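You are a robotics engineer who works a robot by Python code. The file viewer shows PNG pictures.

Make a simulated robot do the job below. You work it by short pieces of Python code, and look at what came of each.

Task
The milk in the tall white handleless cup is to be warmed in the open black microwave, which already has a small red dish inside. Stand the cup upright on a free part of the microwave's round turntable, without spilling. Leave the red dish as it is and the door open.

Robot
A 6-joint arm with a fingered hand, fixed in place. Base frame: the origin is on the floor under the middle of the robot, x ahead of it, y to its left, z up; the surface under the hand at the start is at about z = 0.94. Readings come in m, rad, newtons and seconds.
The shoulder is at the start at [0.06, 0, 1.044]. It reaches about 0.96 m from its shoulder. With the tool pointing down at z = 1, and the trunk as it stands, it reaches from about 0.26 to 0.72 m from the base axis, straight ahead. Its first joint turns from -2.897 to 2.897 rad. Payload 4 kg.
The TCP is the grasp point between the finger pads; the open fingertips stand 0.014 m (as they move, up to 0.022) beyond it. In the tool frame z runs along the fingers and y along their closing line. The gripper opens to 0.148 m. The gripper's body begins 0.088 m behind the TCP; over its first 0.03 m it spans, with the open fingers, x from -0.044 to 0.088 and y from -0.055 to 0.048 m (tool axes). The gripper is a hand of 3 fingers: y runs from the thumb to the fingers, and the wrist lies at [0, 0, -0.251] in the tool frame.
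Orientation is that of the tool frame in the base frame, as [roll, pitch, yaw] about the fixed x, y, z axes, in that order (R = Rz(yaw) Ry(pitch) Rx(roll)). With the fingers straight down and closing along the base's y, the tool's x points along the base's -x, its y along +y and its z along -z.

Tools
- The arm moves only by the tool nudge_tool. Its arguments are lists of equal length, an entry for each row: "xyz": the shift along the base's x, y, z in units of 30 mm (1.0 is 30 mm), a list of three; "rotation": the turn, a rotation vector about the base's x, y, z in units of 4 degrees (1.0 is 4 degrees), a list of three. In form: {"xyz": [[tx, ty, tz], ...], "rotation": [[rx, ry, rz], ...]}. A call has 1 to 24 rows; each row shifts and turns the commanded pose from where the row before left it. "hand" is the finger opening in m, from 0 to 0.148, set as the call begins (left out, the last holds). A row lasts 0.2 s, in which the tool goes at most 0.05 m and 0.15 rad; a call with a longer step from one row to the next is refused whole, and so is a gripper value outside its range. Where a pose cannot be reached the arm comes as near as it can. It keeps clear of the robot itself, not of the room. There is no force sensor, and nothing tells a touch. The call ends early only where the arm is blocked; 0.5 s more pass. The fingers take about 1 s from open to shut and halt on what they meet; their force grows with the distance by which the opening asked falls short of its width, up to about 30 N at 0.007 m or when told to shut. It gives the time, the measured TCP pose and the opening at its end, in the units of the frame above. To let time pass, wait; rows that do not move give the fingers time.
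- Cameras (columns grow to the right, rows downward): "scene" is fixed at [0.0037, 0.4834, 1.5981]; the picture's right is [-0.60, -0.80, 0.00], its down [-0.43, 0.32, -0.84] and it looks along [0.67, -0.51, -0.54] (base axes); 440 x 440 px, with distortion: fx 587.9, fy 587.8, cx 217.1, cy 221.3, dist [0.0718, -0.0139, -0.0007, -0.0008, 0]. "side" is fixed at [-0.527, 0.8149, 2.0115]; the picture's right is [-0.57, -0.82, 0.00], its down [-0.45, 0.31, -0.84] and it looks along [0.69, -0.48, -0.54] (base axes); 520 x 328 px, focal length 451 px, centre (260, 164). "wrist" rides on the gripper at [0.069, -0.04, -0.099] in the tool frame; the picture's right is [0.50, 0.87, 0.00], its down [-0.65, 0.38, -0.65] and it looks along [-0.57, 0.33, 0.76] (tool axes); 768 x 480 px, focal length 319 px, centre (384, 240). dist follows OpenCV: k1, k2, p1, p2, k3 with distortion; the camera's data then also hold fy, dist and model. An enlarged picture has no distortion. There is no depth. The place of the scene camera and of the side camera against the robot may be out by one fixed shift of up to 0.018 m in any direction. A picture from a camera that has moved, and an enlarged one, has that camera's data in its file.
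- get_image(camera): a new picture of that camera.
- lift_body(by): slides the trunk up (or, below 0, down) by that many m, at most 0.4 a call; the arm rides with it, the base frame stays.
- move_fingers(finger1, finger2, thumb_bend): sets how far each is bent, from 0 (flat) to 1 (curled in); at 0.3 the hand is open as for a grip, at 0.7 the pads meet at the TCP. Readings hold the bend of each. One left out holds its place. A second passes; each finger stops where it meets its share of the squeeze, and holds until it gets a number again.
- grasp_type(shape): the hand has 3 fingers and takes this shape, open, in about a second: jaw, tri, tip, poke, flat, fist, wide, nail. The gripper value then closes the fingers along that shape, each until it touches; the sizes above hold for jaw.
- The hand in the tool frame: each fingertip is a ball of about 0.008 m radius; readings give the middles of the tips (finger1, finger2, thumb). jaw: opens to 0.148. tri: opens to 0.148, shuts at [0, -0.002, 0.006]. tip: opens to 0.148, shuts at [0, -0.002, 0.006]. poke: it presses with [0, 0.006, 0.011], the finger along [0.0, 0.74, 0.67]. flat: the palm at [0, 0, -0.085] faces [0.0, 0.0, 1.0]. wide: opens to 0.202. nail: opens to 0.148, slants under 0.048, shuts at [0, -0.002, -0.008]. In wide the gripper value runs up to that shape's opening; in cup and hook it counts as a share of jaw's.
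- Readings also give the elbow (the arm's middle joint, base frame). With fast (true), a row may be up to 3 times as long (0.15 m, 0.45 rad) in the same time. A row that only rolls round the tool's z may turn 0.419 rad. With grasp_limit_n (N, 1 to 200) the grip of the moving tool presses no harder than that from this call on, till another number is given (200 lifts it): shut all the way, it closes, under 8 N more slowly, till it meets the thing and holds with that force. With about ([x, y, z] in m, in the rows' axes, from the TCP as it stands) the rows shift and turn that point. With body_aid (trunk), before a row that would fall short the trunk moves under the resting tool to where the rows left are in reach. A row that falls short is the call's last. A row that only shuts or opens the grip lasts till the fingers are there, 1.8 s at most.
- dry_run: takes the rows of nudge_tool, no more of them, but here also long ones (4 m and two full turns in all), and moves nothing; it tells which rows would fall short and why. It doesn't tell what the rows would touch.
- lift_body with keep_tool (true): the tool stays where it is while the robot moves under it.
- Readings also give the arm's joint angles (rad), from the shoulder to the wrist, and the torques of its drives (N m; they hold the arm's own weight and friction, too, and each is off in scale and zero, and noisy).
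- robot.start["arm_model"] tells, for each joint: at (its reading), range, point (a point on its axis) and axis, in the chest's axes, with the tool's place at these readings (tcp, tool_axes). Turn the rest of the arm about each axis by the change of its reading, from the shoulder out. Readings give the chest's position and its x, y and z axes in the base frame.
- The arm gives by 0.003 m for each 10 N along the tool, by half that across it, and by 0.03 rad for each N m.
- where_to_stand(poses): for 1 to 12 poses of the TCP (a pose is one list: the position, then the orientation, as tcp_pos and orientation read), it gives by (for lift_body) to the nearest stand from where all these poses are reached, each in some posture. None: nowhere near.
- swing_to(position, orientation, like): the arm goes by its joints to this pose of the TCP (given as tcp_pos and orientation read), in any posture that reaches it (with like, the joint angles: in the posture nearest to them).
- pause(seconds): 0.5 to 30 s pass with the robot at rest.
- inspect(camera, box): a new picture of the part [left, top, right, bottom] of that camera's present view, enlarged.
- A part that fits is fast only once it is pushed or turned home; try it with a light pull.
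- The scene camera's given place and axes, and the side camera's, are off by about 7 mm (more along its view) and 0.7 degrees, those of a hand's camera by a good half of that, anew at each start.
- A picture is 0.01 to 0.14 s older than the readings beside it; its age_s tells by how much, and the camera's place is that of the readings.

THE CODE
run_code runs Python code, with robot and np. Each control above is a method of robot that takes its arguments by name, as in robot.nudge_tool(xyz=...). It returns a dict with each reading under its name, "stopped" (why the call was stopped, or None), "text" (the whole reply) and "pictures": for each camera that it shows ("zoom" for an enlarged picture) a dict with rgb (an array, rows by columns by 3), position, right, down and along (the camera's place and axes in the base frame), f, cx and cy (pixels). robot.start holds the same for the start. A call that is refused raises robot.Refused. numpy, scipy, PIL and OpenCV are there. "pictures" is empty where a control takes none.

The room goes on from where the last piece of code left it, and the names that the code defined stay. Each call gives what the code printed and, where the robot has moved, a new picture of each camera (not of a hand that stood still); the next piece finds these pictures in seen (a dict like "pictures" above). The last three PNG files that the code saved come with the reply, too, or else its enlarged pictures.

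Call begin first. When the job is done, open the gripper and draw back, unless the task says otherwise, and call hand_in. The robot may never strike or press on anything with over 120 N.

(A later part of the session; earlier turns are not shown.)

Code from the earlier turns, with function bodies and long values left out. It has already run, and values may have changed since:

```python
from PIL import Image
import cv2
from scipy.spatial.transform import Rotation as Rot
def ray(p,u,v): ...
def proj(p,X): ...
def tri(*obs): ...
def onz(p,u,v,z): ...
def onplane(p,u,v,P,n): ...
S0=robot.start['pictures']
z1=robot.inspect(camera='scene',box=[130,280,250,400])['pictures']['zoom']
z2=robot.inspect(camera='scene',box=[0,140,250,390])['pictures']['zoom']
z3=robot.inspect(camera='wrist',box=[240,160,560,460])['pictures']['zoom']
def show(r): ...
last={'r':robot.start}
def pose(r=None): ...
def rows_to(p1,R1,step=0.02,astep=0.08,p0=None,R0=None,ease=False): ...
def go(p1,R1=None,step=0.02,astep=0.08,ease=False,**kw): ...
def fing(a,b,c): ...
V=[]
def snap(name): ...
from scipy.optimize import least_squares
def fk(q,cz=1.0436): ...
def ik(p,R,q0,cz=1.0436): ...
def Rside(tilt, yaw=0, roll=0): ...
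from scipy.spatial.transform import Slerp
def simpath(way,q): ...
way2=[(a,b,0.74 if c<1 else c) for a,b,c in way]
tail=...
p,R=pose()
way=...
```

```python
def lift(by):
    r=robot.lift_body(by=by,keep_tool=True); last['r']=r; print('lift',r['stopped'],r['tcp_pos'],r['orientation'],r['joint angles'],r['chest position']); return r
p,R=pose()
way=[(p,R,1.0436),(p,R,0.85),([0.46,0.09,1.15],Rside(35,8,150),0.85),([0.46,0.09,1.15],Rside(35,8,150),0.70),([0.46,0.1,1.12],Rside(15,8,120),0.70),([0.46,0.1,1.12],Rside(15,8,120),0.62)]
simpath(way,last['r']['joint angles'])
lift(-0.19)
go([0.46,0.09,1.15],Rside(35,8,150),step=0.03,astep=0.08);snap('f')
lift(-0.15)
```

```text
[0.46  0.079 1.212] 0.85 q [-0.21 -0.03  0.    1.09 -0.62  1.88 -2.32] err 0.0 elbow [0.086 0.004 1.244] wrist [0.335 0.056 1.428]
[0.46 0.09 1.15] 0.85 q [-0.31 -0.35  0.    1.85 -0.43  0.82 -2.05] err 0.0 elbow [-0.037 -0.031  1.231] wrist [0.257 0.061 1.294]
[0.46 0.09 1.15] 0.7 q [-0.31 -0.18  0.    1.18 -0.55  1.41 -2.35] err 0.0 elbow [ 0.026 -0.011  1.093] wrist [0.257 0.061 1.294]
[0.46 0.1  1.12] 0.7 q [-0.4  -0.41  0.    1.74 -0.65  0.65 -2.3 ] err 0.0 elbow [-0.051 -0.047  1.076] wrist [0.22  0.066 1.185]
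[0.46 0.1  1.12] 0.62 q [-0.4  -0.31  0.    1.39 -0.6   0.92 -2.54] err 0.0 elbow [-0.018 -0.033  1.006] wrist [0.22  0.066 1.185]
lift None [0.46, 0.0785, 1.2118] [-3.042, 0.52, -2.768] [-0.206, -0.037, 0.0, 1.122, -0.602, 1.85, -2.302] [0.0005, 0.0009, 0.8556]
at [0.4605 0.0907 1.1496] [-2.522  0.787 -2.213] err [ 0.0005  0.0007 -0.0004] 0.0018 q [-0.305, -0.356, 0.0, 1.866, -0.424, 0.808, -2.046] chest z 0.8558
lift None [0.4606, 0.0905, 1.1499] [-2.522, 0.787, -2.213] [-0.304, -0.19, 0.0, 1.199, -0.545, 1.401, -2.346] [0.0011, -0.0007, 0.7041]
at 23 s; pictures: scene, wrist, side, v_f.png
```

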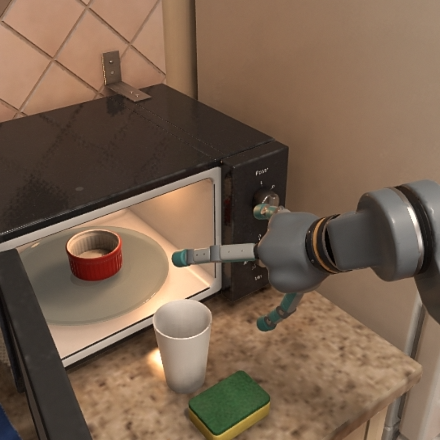

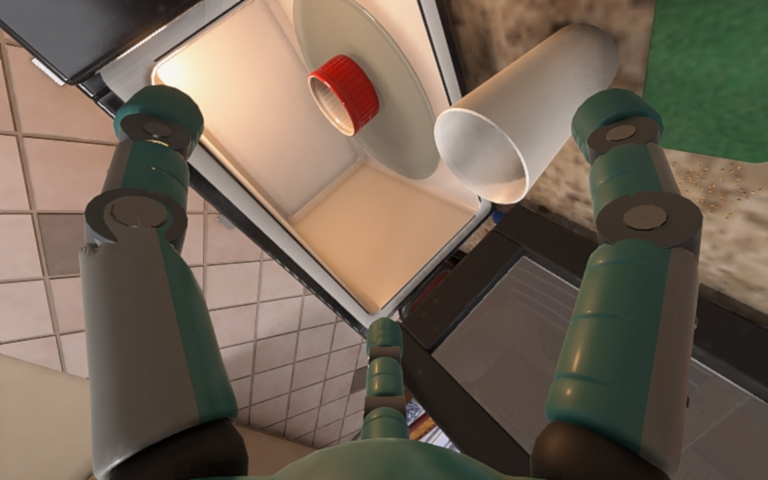

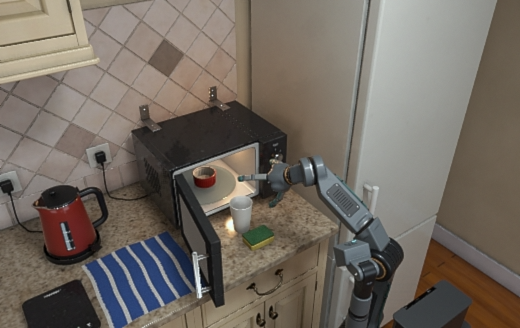

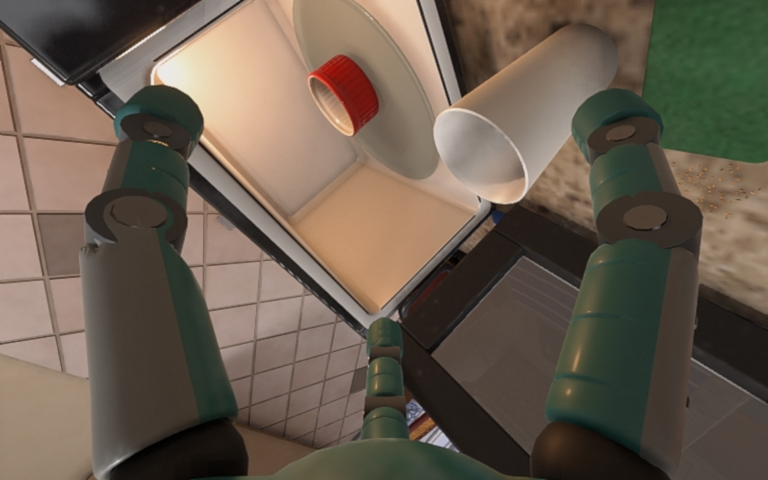

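```python
go([0.45,0.1,1.13],Rside(15,8,120),step=0.03,astep=0.08)
lift(-0.07);snap('g')
import pickle
for v in V:
    print(v['name'],v['w']['position'],v['last']['tcp_pos'])
```

```text
at [0.452  0.0986 1.1324] [-1.94   0.559 -1.644] err [ 0.002  -0.0014  0.0024] 0.0862 q [-0.412, -0.398, 0.0, 1.667, -0.644, 0.78, -2.309] chest z 0.7042
lift None [0.4522, 0.0985, 1.1329] [-1.94, 0.559, -1.644] [-0.41, -0.3, 0.0, 1.339, -0.625, 1.035, -2.512] [0.0001, -0.0, 0.6337]
a [ 0.3241 -0.0323  1.3248] [0.3905, 0.0078, 1.2276]
b [0.3347 0.1102 1.3306] [0.4015, 0.1498, 1.231]
c [0.3724 0.1264 1.3569] [0.4497, 0.1199, 1.2579]
d [0.3901 0.018  1.3398] [0.4399, 0.0797, 1.2407]
e [0.37   0.0126 1.2665] [0.4597, 0.0786, 1.2117]
f [0.3676 0.0081 1.1749] [0.4605, 0.0907, 1.1496]
g [0.369  0.0077 1.1575] [0.4522, 0.0985, 1.1329]
at 26 s; pictures: scene, wrist, side, v_g.png
```

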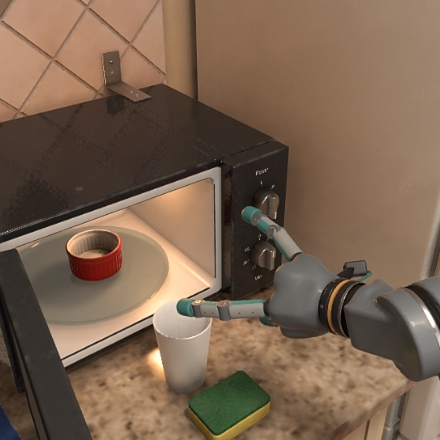

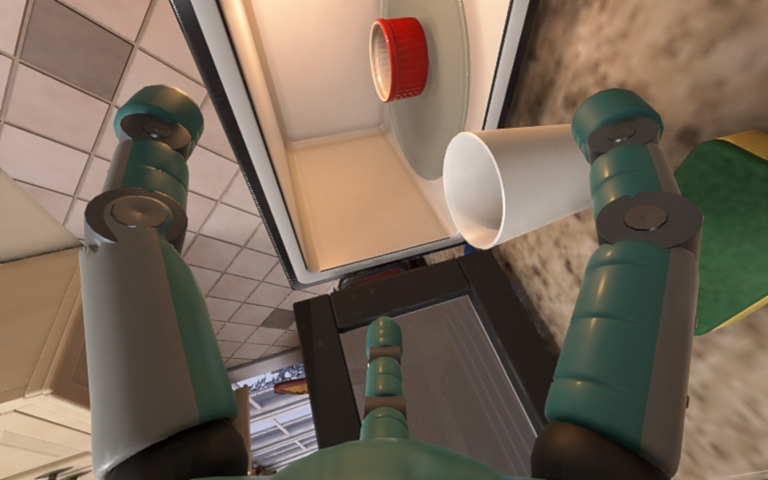

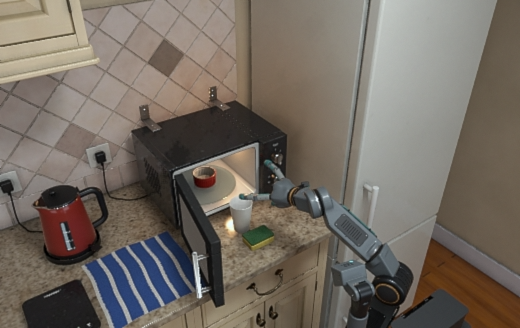

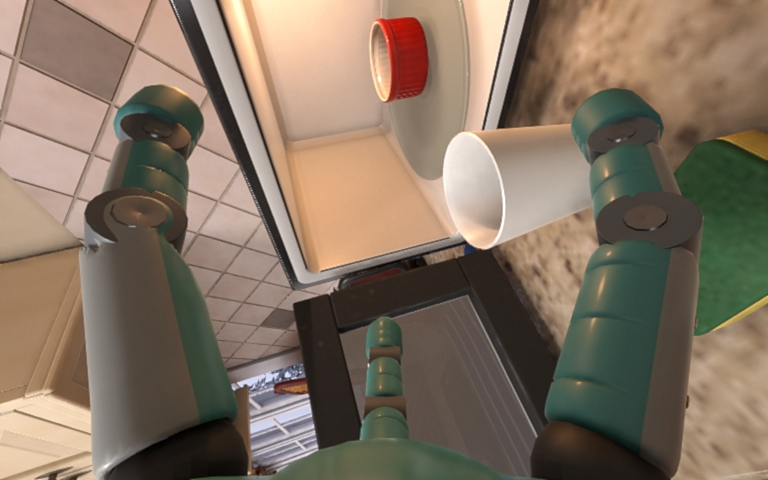

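```python
print(last['r']['text'])
p,R=pose();Rt=Rside(15,8,120)
print(Rt.as_euler('xyz'),(Rt*R.inv()).as_rotvec(), R.as_matrix().round(3))
X,Q=rows_to(p,Rt)
print(robot.dry_run(xyz=X,rotation=Q)['text'])
```

```text
time: 26.1
tcp_pos: [0.4522, 0.0985, 1.1329]
orientation: [-1.94, 0.559, -1.644]
finger_gap: 0.1271
shape: fingers
bend: [0.3, 0.3, 0.3]
fingertips: [[0.0713, 0.0412, 0.0062], [-0.0705, 0.0409, 0.0059], [-0.0008, -0.0817, 0.006]]
joint angles: [-0.41, -0.3, 0.0, 1.339, -0.625, 1.035, -2.512]
joint torques: [0.03, -1.21, -0.15, -6.28, -0.26, -0.75, -0.12]
elbow: [-0.0155, -0.0294, 1.022]
trunk travel left (down, up): [-0.065, 0.525]
chest position: [0.0001, -0.0, 0.6337]
chest axes: [[1.0, 0.0, 0.0004], [0.0, 1.0, -0.0004], [-0.0004, 0.0004, 1.0]]
[-1.87085549  0.50403528 -1.57950169] [-0.05733661 -0.05731237  0.02941322] [[-0.062 -0.324  0.944]
 [-0.846  0.52   0.123]
 [-0.53  -0.791 -0.306]]
every row is in reach
fingertips at the last pose, as now bent (base frame): [[0.445, 0.057, 1.062], [0.446, 0.181, 1.131], [0.481, 0.062, 1.2]]
at 26 s; pictures: scene, wrist, side
```

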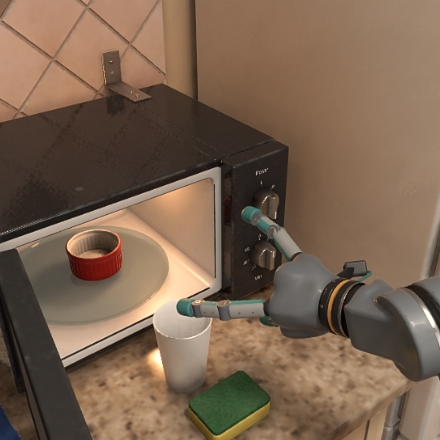

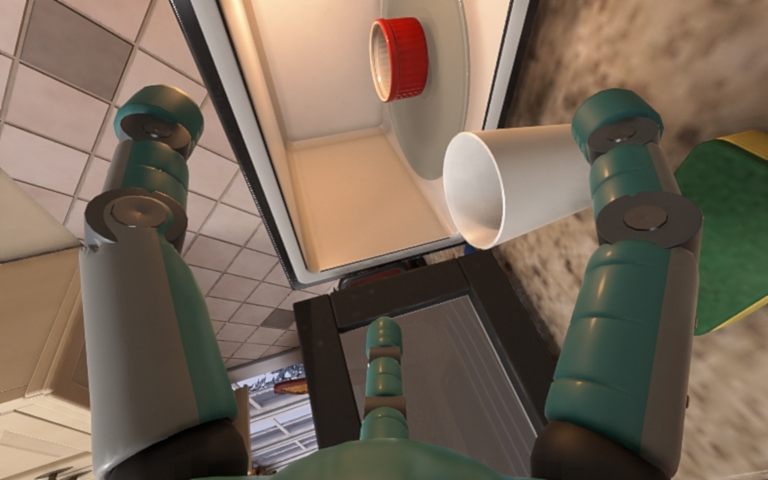

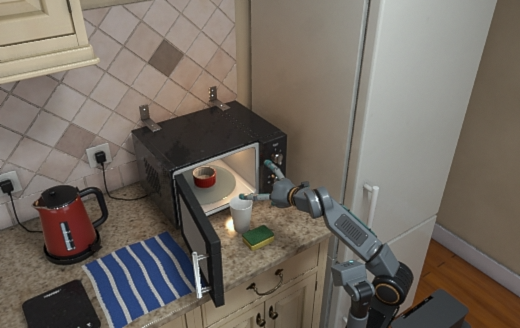

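```python
sift=cv2.SIFT_create(contrastThreshold=0.012,edgeThreshold=12)
mask=np.full((480,768),255,np.uint8)
for poly in ([(105,75),(215,75),(215,270),(255,430),(255,480),(65,480),(70,200)],[(560,80),(675,80),(715,220),(700,480),(520,480),(545,330),(580,200)],[(355,305),(415,305),(420,430),(510,480),(260,480),(350,430)]):
    cv2.fillPoly(mask,[np.array(poly)],0)
def feats(rgb,m,sc=2):
    g=cv2.cvtColor(rgb,cv2.COLOR_RGB2GRAY); g=cv2.resize(g,None,fx=sc,fy=sc,interpolation=cv2.INTER_CUBIC)
    mm=cv2.resize(m,None,fx=sc,fy=sc,interpolation=cv2.INTER_NEAREST) if m is not None else None
    k,d=sift.detectAndCompute(g,mm); d=np.sqrt(d/(d.sum(1,keepdims=True)+1e-9))
    return (np.array([x.pt for x in k])+0.5)/sc-0.25/sc*1-0.5+0.5, d.astype(np.float32)   # pixel-edge coordinates
cams=[v['w'] for v in V]+[S0['scene']]
ms=np.full((440,440),255,np.uint8); ms[0:275,250:]=0
F=[feats(c['rgb'],mask) for c in cams[:-1]]+[feats(S0['scene']['rgb'],ms)]
def rays(p,uv):
    return np.array([ray(p,u,v)[1] for u,v in uv])
RY=[rays(c,f[0]) for c,f in zip(cams,F)]
M=[]
bf=cv2.BFMatcher()
for i in range(len(cams)):
    for j in range(i+1,len(cams)):
        n=0
        for m,m2 in bf.knnMatch(F[i][1],F[j][1],k=2):
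            if m.distance<0.8*m2.distance:
                X,e=tri((cams[i],*F[i][0][m.queryIdx]),(cams[j],*F[j][0][m.trainIdx]))
                if e[0]<0.009 and 0.3<X[0]<1.1 and 0.9<X[2]<1.5 and -0.3<X[1]<0.6:
                    M.append((i,m.queryIdx,j,m.trainIdx,X));n+=1
        print((i,j,n),end=' ')
```

```text
(0, 1, 295) (0, 2, 294) (0, 3, 380) (0, 4, 187) (0, 5, 56) (0, 6, 97) (0, 7, 239) (1, 2, 394) (1, 3, 402) (1, 4, 144) (1, 5, 44) (1, 6, 53) (1, 7, 116) (2, 3, 303) (2, 4, 93) (2, 5, 24) (2, 6, 61) (2, 7, 195) (3, 4, 217) (3, 5, 67) (3, 6, 78) (3, 7, 113) (4, 5, 156) (4, 6, 132) (4, 7, 29) (5, 6, 234) (5, 7, 25) (6, 7, 13)
at 26 s; pictures: none, as the robot has not moved
```

```python
def camR(c): 
    A=np.array([c['right'],c['down'],c['along']]).T; u,_,vt=np.linalg.svd(A); return u@vt
def corr(c,x):
    R=camR(c); R2=R@Rot.from_rotvec(x[3:6]).as_matrix(); d=dict(c)
    d['position']=np.array(c['position'])+R@x[:3]; d['right'],d['down'],d['along']=R2.T; return d
nV=len(cams)-1
LOC=[RY[i]@camR(c) for i,c in enumerate(cams)]
I=np.array([(m[0],m[2]) for m in M]);A_=np.array([LOC[m[0]][m[1]] for m in M]);B_=np.array([LOC[m[2]][m[3]] for m in M]);XX=np.array([m[4] for m in M])
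def mk(x):
    cs=[corr(corr(c,x[:6]),x[12+6*i:18+6*i]) for i,c in enumerate(cams[:-1])]+[corr(cams[-1],x[6:12])]
    return cs
def res(x,full=False):
    cs=mk(x);Rs=np.array([camR(c) for c in cs]);Ps=np.array([c['position'] for c in cs])
    a=np.einsum('nij,nj->ni',Rs[I[:,0]],A_);b=np.einsum('nij,nj->ni',Rs[I[:,1]],B_);t=Ps[I[:,1]]-Ps[I[:,0]]
    n=np.cross(a,b);nn=np.linalg.norm(n,axis=1);dist=np.einsum('ni,ni->n',n,t)/nn
    da=np.linalg.norm(XX-Ps[I[:,0]],axis=1);db=np.linalg.norm(XX-Ps[I[:,1]],axis=1)
    e=dist/np.sqrt(da**2+db**2)*319/0.4
    if full: return e*0.4
    e=np.sign(e)*np.sqrt(2*np.log1p(e**2/2))
    pr=np.r_[x[:3]/0.004,x[3:6]/0.007,x[6:9]/0.012,x[9:12]/0.012,(x[12:].reshape(-1,6)/[.0005,.0005,.0005,.0012,.0012,.0012]).ravel()]
    return np.r_[e*0.5,pr]
x=np.zeros(12+6*nV);print(np.median(np.abs(res(x,True))))
sol=least_squares(res,x,x_scale=0.005);x=sol.x;print(np.median(np.abs(res(x,True))))
sd=np.sqrt(np.diag(np.linalg.inv(sol.jac.T@sol.jac)))
np.set_printoptions(suppress=True,linewidth=150,precision=4)
print(x[:12],sd[:12]);print(x[12:].reshape(-1,6))
HE=x[:6].copy();SC=x[6:12].copy();CS=mk(x)
pts=np.array([tri((CS[m[0]],*F[m[0]][0][m[1]]),(CS[m[2]],*F[m[2]][0][m[3]]))[0] for m,e in zip(M,res(x,True)) if abs(e)<0.6 and np.linalg.norm(CS[m[0]]['position']-CS[m[2]]['position'])>0.1])
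c=pts[(pts[:,0]<0.6)&(pts[:,0]>0.35)&(np.abs(pts[:,2]-0.935)<0.015)]
print(len(c),np.percentile(c[:,2],[10,25,50,75,90]));print(np.linalg.lstsq(np.c_[c[:,0]-0.5,c[:,1]-0.15,np.ones(len(c))],c[:,2],rcond=None)[0])
```

```text
0.9761498863031304
0.12415501614246856
[-0.0039 -0.0005 -0.0051 -0.0002  0.0044 -0.0076  0.0118  0.0019  0.0135  0.0029  0.0025  0.0084] [0.0007 0.0005 0.0011 0.0015 0.0013 0.0022 0.0029 0.0035 0.0032 0.004  0.0031 0.0021]
[[ 0.0001  0.0008 -0.0001 -0.0017  0.0014  0.0005]
 [-0.0002 -0.0006 -0.0002  0.001  -0.0007  0.0007]
 [-0.0005  0.0004  0.     -0.001  -0.001  -0.0015]
 [ 0.0004 -0.0001  0.0002 -0.      0.0003  0.0003]
 [ 0.0003 -0.0003 -0.0006  0.0009  0.0019  0.0002]
 [ 0.0004 -0.0005  0.0009  0.001  -0.0013 -0.0005]
 [-0.0006  0.0003 -0.0002 -0.0002 -0.0005  0.0002]]
1963 [0.941  0.9416 0.9421 0.9429 0.9437]
[0.0035 0.001  0.9423]
at 26 s; pictures: none, as the robot has not moved
```

```python
def W(c): return corr(c,HE)
def Sx(c): return corr(c,SC)
a,b,c_,d,e,f,g,sc=CS
Z1,Z2,Z3=Sx(z1),Sx(z2),corr(W(z3),x[12:18])
def circfit(obs,x0):
    def r(p):
        out=[]
        for cam,uvs in obs:
            t=np.linspace(0,2*np.pi,1440);P=proj(cam,np.c_[p[0]+p[3]*np.cos(t),p[1]+p[3]*np.sin(t),np.full_like(t,p[2])])
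            for u in uvs:
                k=np.argmin(((P-u)**2).sum(1));T=P[(k+1)%1439]-P[k-1 if k else -2];T/=np.linalg.norm(T);out.append(np.cross(T,np.array(u)-P[k])*319/cam['f'])
        return np.array(out)
    s=least_squares(r,x0,x_scale=0.01,diff_step=1e-4,loss='soft_l1');return s.x,np.abs(s.fun).mean()
def circ(p,n=120):
    t=np.linspace(0,2*np.pi,n);return np.c_[p[0]+p[3]*np.cos(t),p[1]+p[3]*np.sin(t),np.full_like(t,p[2])]
rim,er=circfit([(Z1,[(83,150),(300,138),(195,71),(185,218)]),(Z3,[(387,145),(497,138),(443,103),(440,184)]),(c_,[(376,145),(456,145),(416,183)]),(d,[(335,186),(413,186),(375,219)]),(e,[(412,112),(509,118),(460,154),(458,76)]),(g,[(443,180),(505,200),(483,248),(463,131)])],[0.52,0.155,1.05,0.037]);print('rim',rim,er)
tt,er=circfit([(Z2,[(296,220),(130,325),(190,152),(255,284)]),(Z3,[(436,248),(300,175),(194,240)]),(c_,[(345,265),(511,262),(428,209)]),(e,[(248,110),(418,180),(380,211),(285,81)]),(g,[(431,179),(469,80),(385,60)]),(f,[(420,179),(438,155),(293,10)])],[0.78,0.16,0.98,0.13]);print('turntable',tt,er)
dish,er=circfit([(Z2,[(114,187),(213,180),(163,157),(165,212)]),(Z3,[(252,285),(293,314),(295,266)]),(c_,[(389,298),(445,296),(417,315)]),(g,[(370,55),(386,102),(378,19),(393,60)])],[0.79,0.155,1.02,0.04]);print('dish',dish,er)
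def overlay(cam,curves,name,box=None,k=2):
    im=cam['rgb']; box=box or [0,0,im.shape[1],im.shape[0]]
    im=cv2.resize(np.ascontiguousarray(im[box[1]:box[3],box[0]:box[2]]),None,fx=k,fy=k,interpolation=cv2.INTER_CUBIC)
    for C in curves:
        C=np.atleast_2d(C);C=C[(C-cam['position'])@cam['along']>0.01]
        if not len(C): continue
        for u in (proj(cam,C)-box[:2])*k-0.5:
            if np.abs(u).max()<5000: cv2.circle(im,(int(round(u[0])),int(round(u[1]))),1,(0,255,0) if len(C)>3 else (255,0,255),-1 if len(C)>3 else 2)
    Image.fromarray(im).save(name)
base=[rim[0],rim[1],0.942,0.026]
cv=[circ(rim,50),circ(tt,80),circ(dish,40),circ(base,40)]
overlay(Z2,cv,'o1.png');overlay(e,cv,'o2.png',[180,0,560,360],3);overlay(f,cv,'o3.png',[250,0,650,330],3)
```

```text
rim [0.5109 0.1436 1.0576 0.0399] 0.4621099747275078
turntable [0.7652 0.1653 0.995  0.1346] 0.6071126942904204
dish [0.7676 0.1463 1.0394 0.0444] 0.48473840905030263
at 26 s; pictures: o1.png, o2.png, o3.png
```

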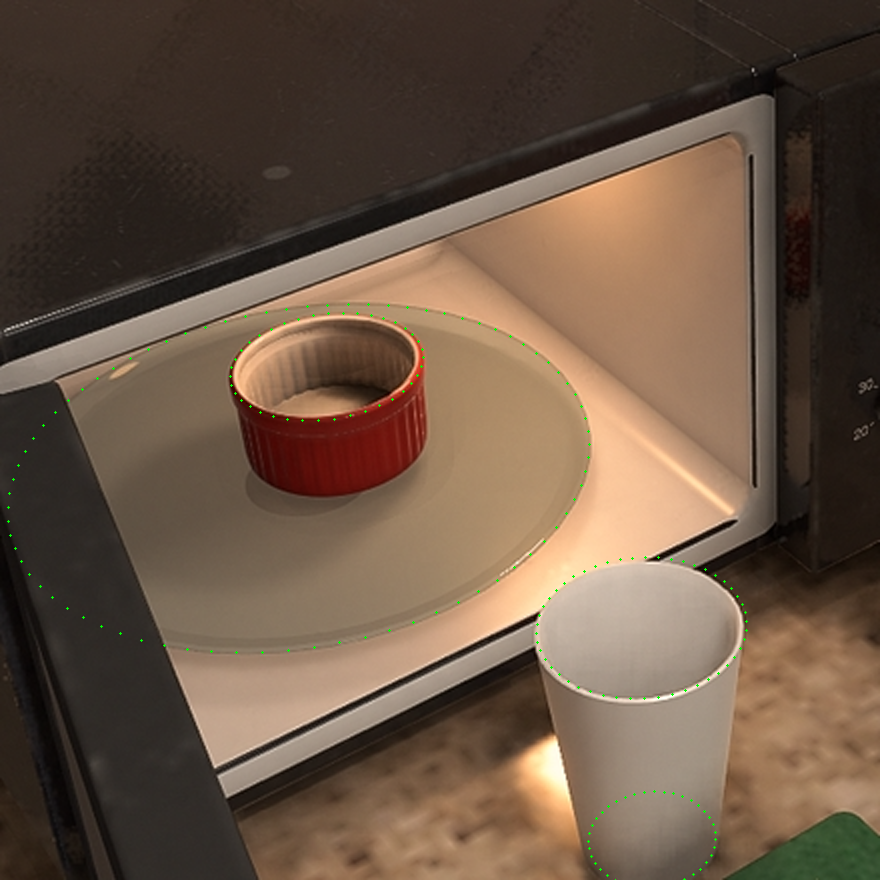

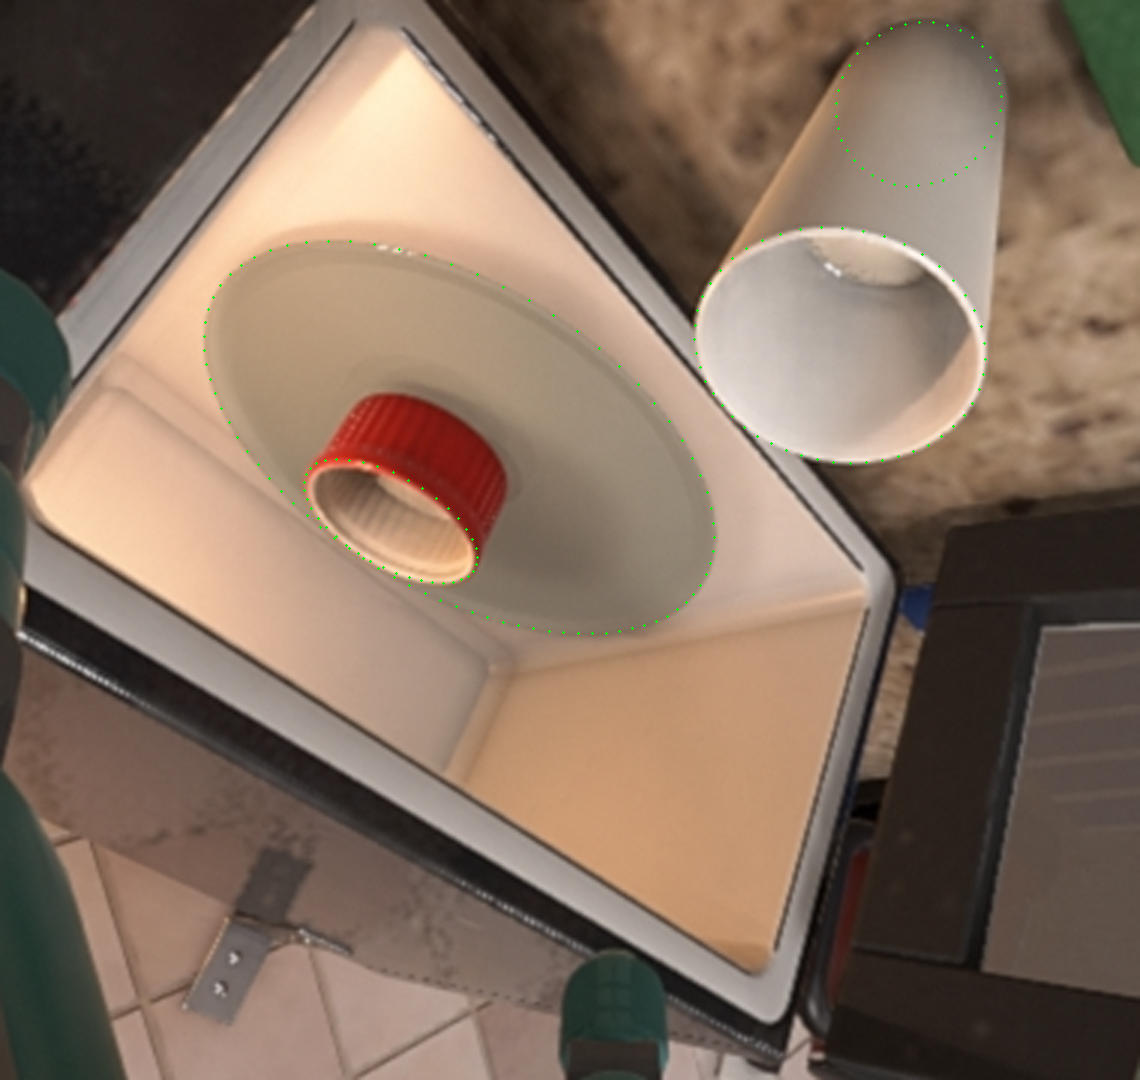

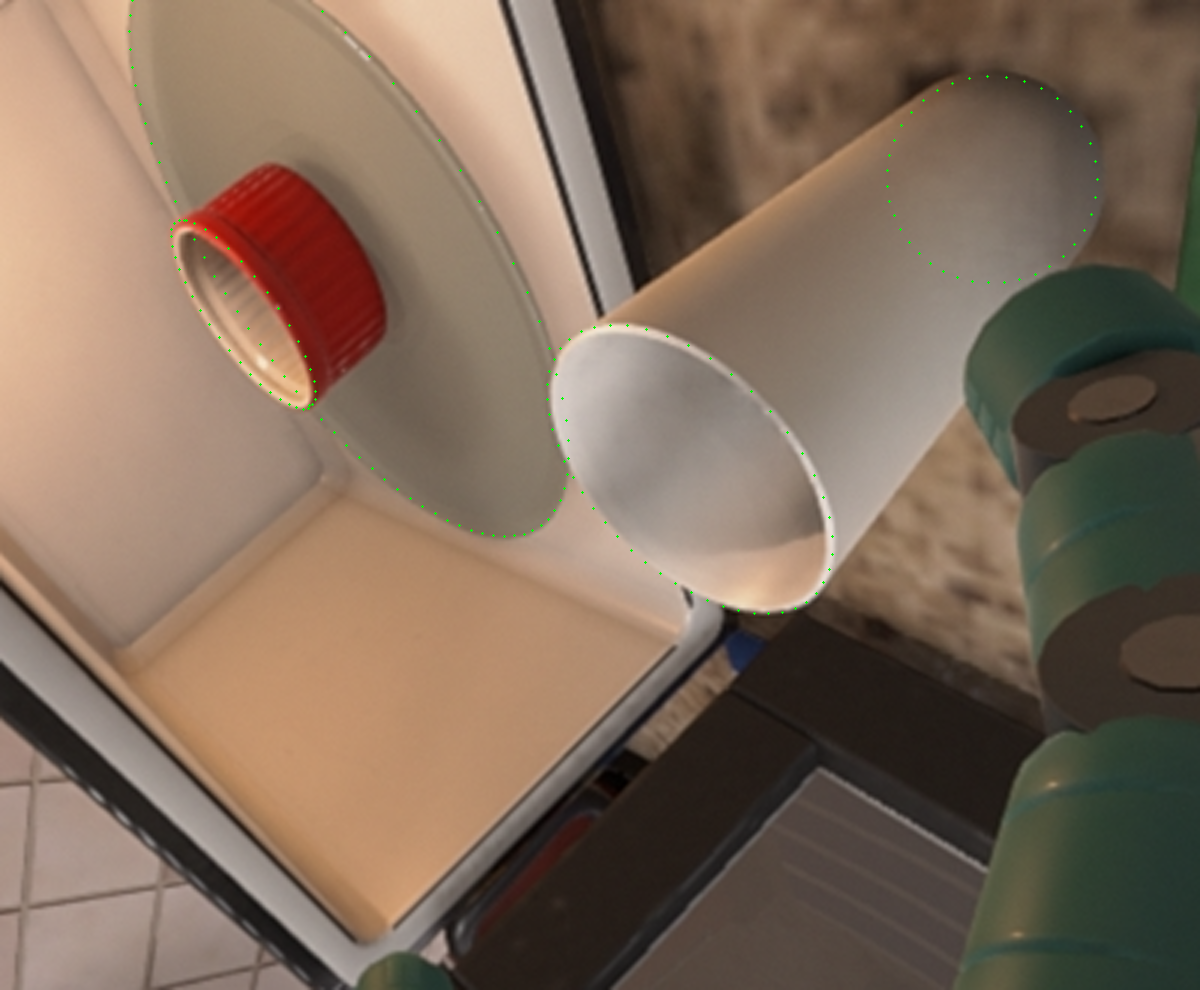

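```python
def e3(u,v): return (180+u/3,v/3)
def f3(u,v): return (250+u/3,v/3)
print('open TL',tri((e,*e3(768,972)),(f,*f3(378,943)),(g,312,273),(Z3,558,428)))
print('open BL',tri((e,*e3(868,588)),(f,*f3(692,625)),(Z3,507,222)))
print('open BR',tri((e,*e3(380,20)),(Z2,374,256),(Z3,238,110)))
print('open TR',tri((e,*e3(28,510)),(Z2,371,68),(Z3,176,330),(f,153,75)))
print('back BL',tri((e,*e3(497,668)),(f,*f3(328,480))))
print('door glass low hinge',tri((e,*e3(1042,626)),(f,*f3(820,768)),(Z3,583,206),(g,470,295)))
print('door corner',tri((a,722,125),(b,660,45)))
print('sponge',tri((sc,241,370),(a,420,152),(b,315,80)), tri((sc,189,403),(a,478,188),(b,388,126)),tri((sc,270,398),(a,451,110),(b,340,25)),tri((sc,215,435),(a,511,150),(b,417,72)))
db,er=circfit([(Z2,[(165,247),(140,243),(195,240),(210,225),(126,231)]),(e,[e3(400,394),e3(460,418),e3(505,478),e3(365,402)]),(f,[f3(280,165),f3(345,218),f3(385,310)]),(g,[(428,60),(424,30),(425,85)])],[0.768,0.146,0.99,0.04]);print('dish base',db,er)
zz=robot.inspect(camera='wrist',box=[340,0,540,200])['pictures']['zoom'];zz=corr(W(zz),x[48:54])
overlay(zz,[circ(tt,200),circ(db,60)],'o1.png',k=1)
zs=robot.inspect(camera='scene',box=[60,230,190,340])['pictures']['zoom'];zs=Sx(zs)
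overlay(zs,[circ(tt,100),circ(db,40)],'o2.png',k=2)
```

```text
open TL (array([0.6197, 0.3212, 1.1801]), [0.0014, 0.0019, 0.0013, 0.003])
open BL (array([0.6188, 0.3205, 0.9815]), [0.0016, 0.0001, 0.0016])
open BR (array([0.6179, 0.014 , 0.9828]), [0.0015, 0.001, 0.0006])
open TR (array([0.6209, 0.0148, 1.1796]), [0.0031, 0.0023, 0.002, 0.0037])
back BL (array([0.8977, 0.3039, 1.0004]), [0.0002, 0.0002])
door glass low hinge (array([0.5426, 0.3477, 1.0011]), [0.0006, 0.0011, 0.0009, 0.0013])
door corner (array([0.244 , 0.3795, 0.9559]), [0.0009, 0.0009])
sponge (array([0.4502, 0.0881, 0.9705]), [0.0033, 0.0021, 0.0015]) (array([0.451 , 0.1794, 0.9715]), [0.0004, 0.0003, 0.0003]) (array([0.3916, 0.0891, 0.9701]), [0.001, 0.0014, 0.0011]) (array([0.3907, 0.1792, 0.9682]), [0.0021, 0.0012, 0.0033])
dish base [0.7671 0.1463 0.9946 0.0404] 0.29817944942690805
at 26 s; pictures: o1.png, o2.png
```

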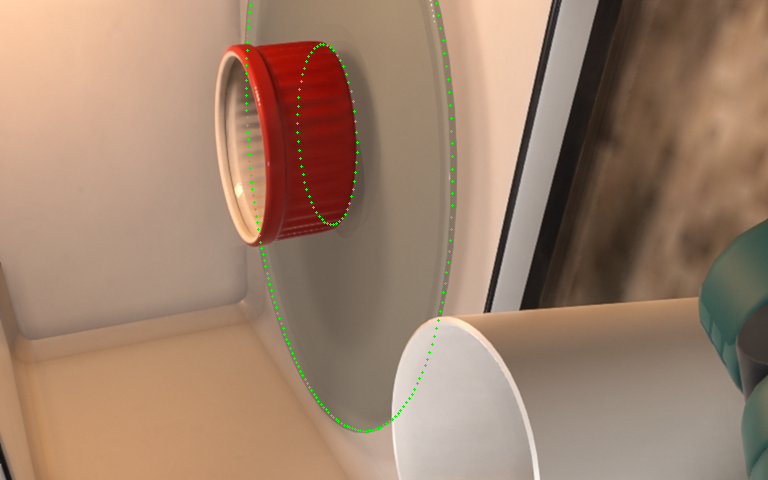

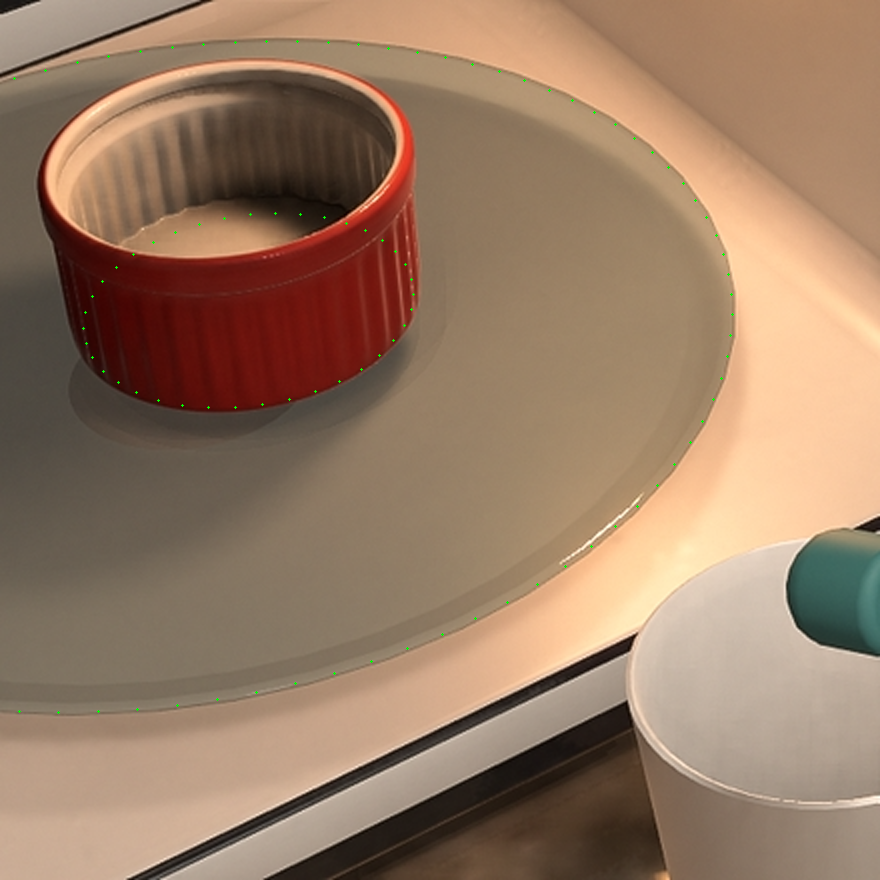

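```python
def totool(cam,r):
    p,R=pose(r);d=dict(cam);d['position']=R.inv().apply(cam['position']-p)
    for k in('right','down','along'): d[k]=R.inv().apply(cam[k])
    return d
CT=totool(W(V[-1]['w']),V[-1]['last']);print(CT['position'])
er_=np.array([0.866,0.5,0]);et_=np.array([0.5,-0.866,0])
for nm,uv in (('mid .6',(565,221)),('dist .6',(489,177)),('mid .3',(641,217)),('dist .3',(617,134))):
    X=onplane(CT,*uv,et_*0.011,et_);print(nm,round(X@er_,4),X[2])
for t in last['r']['fingertips']: print(proj(CT,t))
fing(0.6,0.2,0.56); robot.pause(seconds=0.5); r=fing(0.6,0.2,0.56)
r=go([0.45,0.1,1.13],Rside(15,10,120))
```

```text
[ 0.0702 -0.0449 -0.1008]
mid .6 0.0532 -0.0388
dist .6 0.0421 -0.0079
mid .3 0.066 -0.0456
dist .3 0.077 -0.0144
[[603.6408 129.5963]]
[[388.8984 332.7246]]
[[185.9965 129.4781]]
[0.59, 0.2, 0.56] [[0.0243, 0.0144, 0.0065], [-0.0819, 0.0474, 0.0003], [-0.0001, -0.0398, 0.0081]] 0.0426
[0.6, 0.2, 0.56] [[0.023, 0.0135, 0.0063], [-0.0819, 0.0474, 0.0003], [-0.0003, -0.0335, 0.0062]] 0.0373
at [0.4495 0.1007 1.1305] [-1.869  0.507 -1.553] err [-0.0005  0.0007  0.0005] 0.0099 q [-0.375, -0.339, 0.0, 1.422, -0.529, 0.902, -2.588] chest z 0.6338
at 30 s; pictures: scene, wrist, side
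```

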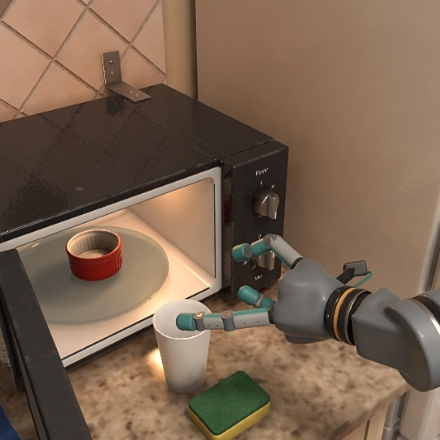

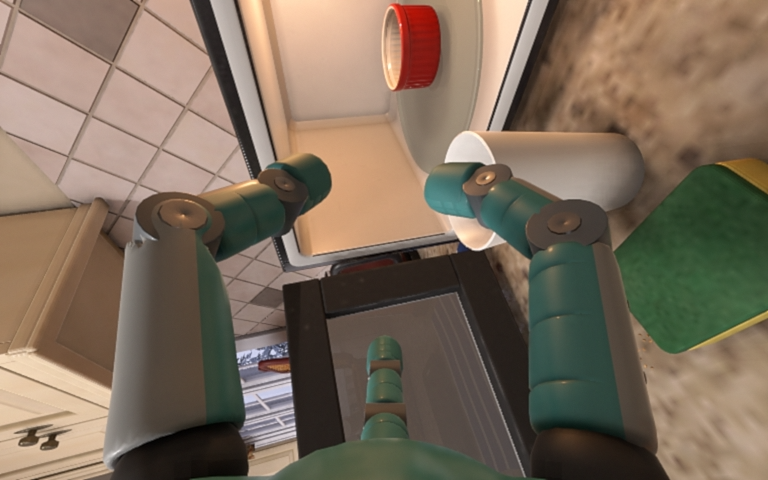

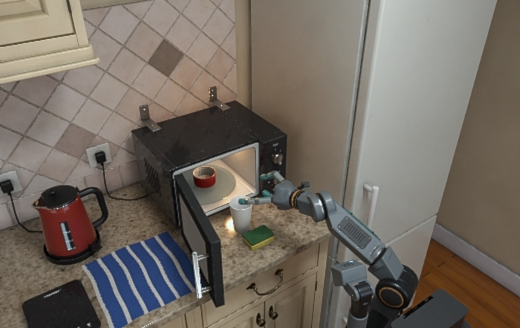

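```python
for v in V:
    ct=totool(v['w'],v['last']);print(v['name'],ct['position'],ct['right'],ct['along'])
CUP=np.array([0.511,0.1436,0.942]);Rc=lambda h:0.0275+0.104*h
eL,eS,eU=np.array([.866,.5,0]),np.array([-.866,.5,0]),np.array([0,-1.,0])
RG_=Rside(17,12,120)
def gaps(p,R,tips,cup=CUP,rb=0.0085):
    out=[]
    for t in tips:
        X=p+R.apply(t);h=X[2]-cup[2];d=X[:2]-cup[:2]
        out.append((round(float(np.linalg.norm(d)-Rc(h)-rb),4),round(float(h),4),round(float(np.degrees(np.arctan2(d[1],d[0]))),1)))
    return out
zt=np.array([0,0,0.006])
def r_(v):
    p=np.array([v[0],v[1],0.942+0.078]);tips=[eL*0.023+zt,eS*v[2]+zt,eU*v[3]+zt]
    o=[]
    an=[]
    for t in tips:
        X=p+RG_.apply(t);h=X[2]-CUP[2];d=X[:2]-CUP[:2];o.append(np.linalg.norm(d)-Rc(h)-0.0085);an.append(np.arctan2(d[1],d[0]))
    return o+[0.04*(an[1]-np.pi-(0.56*an[0]+0.44*an[2]))]
s_=least_squares(r_,[0.51,0.115,0.07,0.03],x_scale=0.01);print(s_.x)
PG=np.array([s_.x[0],s_.x[1],1.02]);tips=[eL*0.023+zt,eS*s_.x[2]+zt,eU*s_.x[3]+zt]
print(gaps(PG,RG_,tips),'bends',[round(0.3+(0.082-r)/0.185,3) for r in (0.023,s_.x[2],s_.x[3])])
print('L knuckle',PG+RG_.apply(eL*0.051+[0,0,-0.038]),'L base',PG+RG_.apply(eL*0.04+[0,0,-0.088]),'palm',PG+RG_.apply([0,0,-0.1]),'wrist',PG+RG_.apply([0,0,-0.251]))
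LEFT=RG_.apply(eS);FW=RG_.apply([0,0,1]);print(LEFT,FW)
PRE=PG-0.065*FW-0.008*LEFT+[0,0,0.02]
def dry(ways):
    p,R=pose();X=[];Q=[]
    for p1,R1 in ways:
        X.append(list((np.array(p1)-p)/0.03));Q.append(list((R1*R.inv()).as_rotvec()/np.radians(4)));p,R=np.array(p1),R1
    print(robot.dry_run(xyz=X,rotation=Q)['text'])
ways=[(PRE,RG_),(PG,RG_),(PG+[0,0,0.07],RG_),([0.55,0.17,1.09],RG_),([0.69,0.18,1.09],RG_),([0.69,0.18,1.07],RG_)]
dry(ways);p,R=pose()
simpath([(p,R,0.634)]+[(a_,b_,0.634) for a_,b_ in ways],last['r']['joint angles'])
```

```text
a [ 0.0663 -0.0403 -0.0972] [ 0.5006  0.8656 -0.0003] [-0.5656  0.3273  0.7569]
b [ 0.0667 -0.0398 -0.0996] [ 0.5019  0.865  -0.0017] [-0.5652  0.3293  0.7564]
c [ 0.0675 -0.0384 -0.0989] [ 0.4989  0.8666 -0.0011] [-0.5659  0.3267  0.757 ]
d [ 0.068  -0.0407 -0.0991] [ 0.5003  0.8659 -0.0003] [-0.5673  0.3279  0.7555]
e [ 0.0659 -0.0386 -0.0978] [ 0.4987  0.8668 -0.0005] [-0.5663  0.3264  0.7569]
f [ 0.0681 -0.0402 -0.0992] [ 0.5013  0.8654 -0.0017] [-0.5644  0.3285  0.7574]
g [ 0.0689 -0.0397 -0.0972] [ 0.499   0.8667 -0.0005] [-0.5665  0.3266  0.7566]
[0.5117 0.113  0.074  0.0318]
[(0.0, 0.0572, -85.9), (0.0, 0.0762, 102.0), (0.0, 0.1026, -68.0)] bends [0.619, np.float64(0.343), np.float64(0.571)]
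L knuckle [0.4688 0.0778 0.9889] L base [0.4236 0.0739 1.0126] palm [0.4181 0.0931 1.0492] wrist [0.2769 0.0631 1.0934]
[-0.2079  0.9781 -0.    ] [ 0.9354  0.1988 -0.2924]
would fall short: row 1 (row 1: the arm would meet the robot's body; short by 0.027 m and 0.017 rad; another posture of the arm reaches the last pose; with body_aid the robot looks for a place from which the rows are in reach)
fingertips at the last pose, as now bent (base frame): [[0.692, 0.167, 1.046], [0.67, 0.272, 1.069], [0.707, 0.167, 1.096]]
[0.453 0.092 1.059] 0.634 q [-0.27 -0.42  0.    1.7  -0.27  0.68 -2.69] err 0.0 elbow [-0.06  -0.034  1.008] wrist [0.218 0.042 1.132]
[0.512 0.113 1.02 ] 0.634 q [-0.29 -0.3   0.    1.75 -0.3   0.48 -2.55] err 0.0 elbow [-0.016 -0.023  1.021] wrist [0.277 0.063 1.093]
[0.512 0.113 1.09 ] 0.634 q [-0.29 -0.23  0.    1.47 -0.32  0.74 -2.69] err 0.0 elbow [ 0.007 -0.016  1.025] wrist [0.277 0.063 1.163]
[0.55 0.17 1.09] 0.634 q [-0.44 -0.1   0.    1.34 -0.57  0.77 -2.45] err 0.0 elbow [ 0.059 -0.001  1.028] wrist [0.316 0.12  1.163]
[0.69 0.18 1.09] 0.634 q [-0.32  0.29  0.    0.85 -0.38  0.86 -2.69] err 0.0 elbow [0.201 0.046 0.999] wrist [0.456 0.13  1.163]
[0.69 0.18 1.07] 0.634 q [-0.32  0.26  0.    0.98 -0.37  0.75 -2.64] err 0.0 elbow [0.188 0.042 1.004] wrist [0.456 0.13  1.143]
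at 30 s; pictures: scene, wrist, side
```

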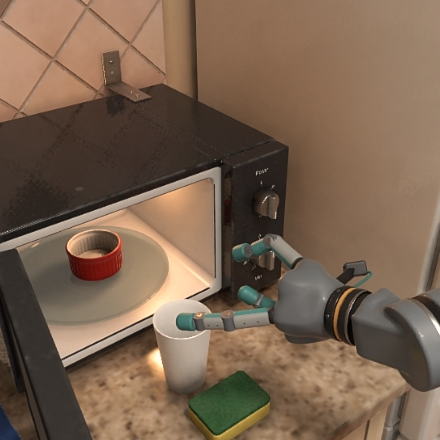

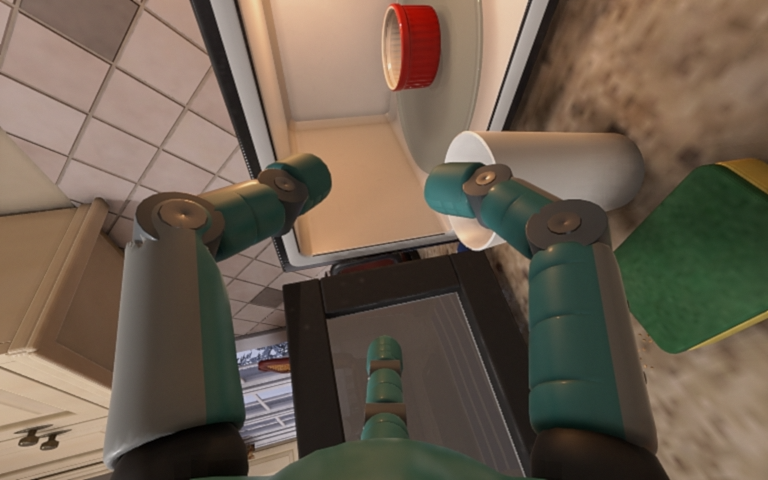

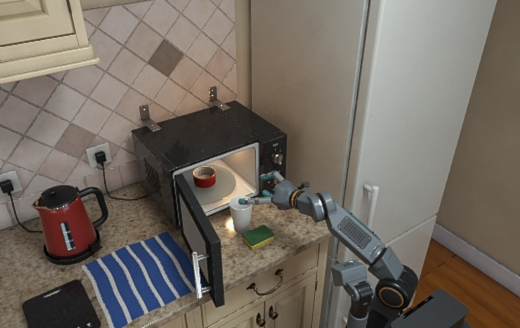

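```python
_go=go
def go(p1,R1=None,**kw):
    r=_go(p1,R1,**kw)
    p,R=pose()
    if np.linalg.norm(p-p1)>0.004 or (R1 is not None and (R*R1.inv()).magnitude()>0.02): print(r['text'])
    return r
PRE=PG-0.03*FW-0.009*LEFT+[0,0,0.012]
A1=np.r_[PRE[:2],1.11]
dry([(A1,RG_),(PRE,RG_),(PG,RG_)])
fing(0.619,0.2,0.571)
go(A1,RG_)
go(PRE,RG_,step=0.012,ease=True)
snap('h')
r=last['r'];print(gaps(*pose(),np.array(r['fingertips'])),r['fingertips'])
zs=Sx(robot.inspect(camera='scene',box=[130,270,300,440])['pictures']['zoom'])
def ball(X,cam,rb=0.008):
    d=X-cam['position'];d/=np.linalg.norm(d);u=np.cross(d,[0,0,1.]);u/=np.linalg.norm(u);v=np.cross(d,u);t=np.linspace(0,2*np.pi,24)
    return X+rb*(np.outer(np.cos(t),u)+np.outer(np.sin(t),v))
def tipsW(r=None):
    r=r or last['r'];p,R=pose(r);return p+R.apply(r['fingertips'])
base=[0.511,0.1436,0.942,0.0275]
overlay(zs,[circ(rim,50),circ(base,40)]+[ball(t,zs) for t in tipsW()],'o1.png')
w=W(V[-1]['w']);overlay(w,[circ(rim,80),circ(base,60)]+[ball(t,w) for t in tipsW()],'o2.png')
```

```text
every row is in reach
fingertips at the last pose, as now bent (base frame): [[0.513, 0.1, 0.996], [0.492, 0.205, 1.019], [0.529, 0.1, 1.046]]
[0.61, 0.2, 0.58] [[0.0214, 0.0115, 0.0059], [-0.0819, 0.0474, 0.0003], [0.0, -0.0315, 0.0058]] 0.0345
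at [0.4861 0.099  1.1092] [-1.906  0.496 -1.524] err [ 0.0006  0.0007 -0.0008] 0.0052 q [-0.243, -0.281, 0.0, 1.435, -0.257, 0.831, -2.801] chest z 0.6338
at [0.4861 0.0982 1.0402] [-1.912  0.5   -1.523] err [ 0.0006 -0.0001 -0.0006] 0.0068 q [-0.237, -0.354, 0.0, 1.719, -0.192, 0.586, -2.723] chest z 0.6338
[(0.0182, 0.0767, -111.3), (0.0189, 0.0982, 133.7), (0.0098, 0.1225, -98.1)] [[0.0214, 0.0115, 0.0059], [-0.0819, 0.0474, 0.0003], [0.0, -0.0315, 0.0058]]
at 34 s; pictures: scene, wrist, side, v_h.png, o1.png, o2.png
```

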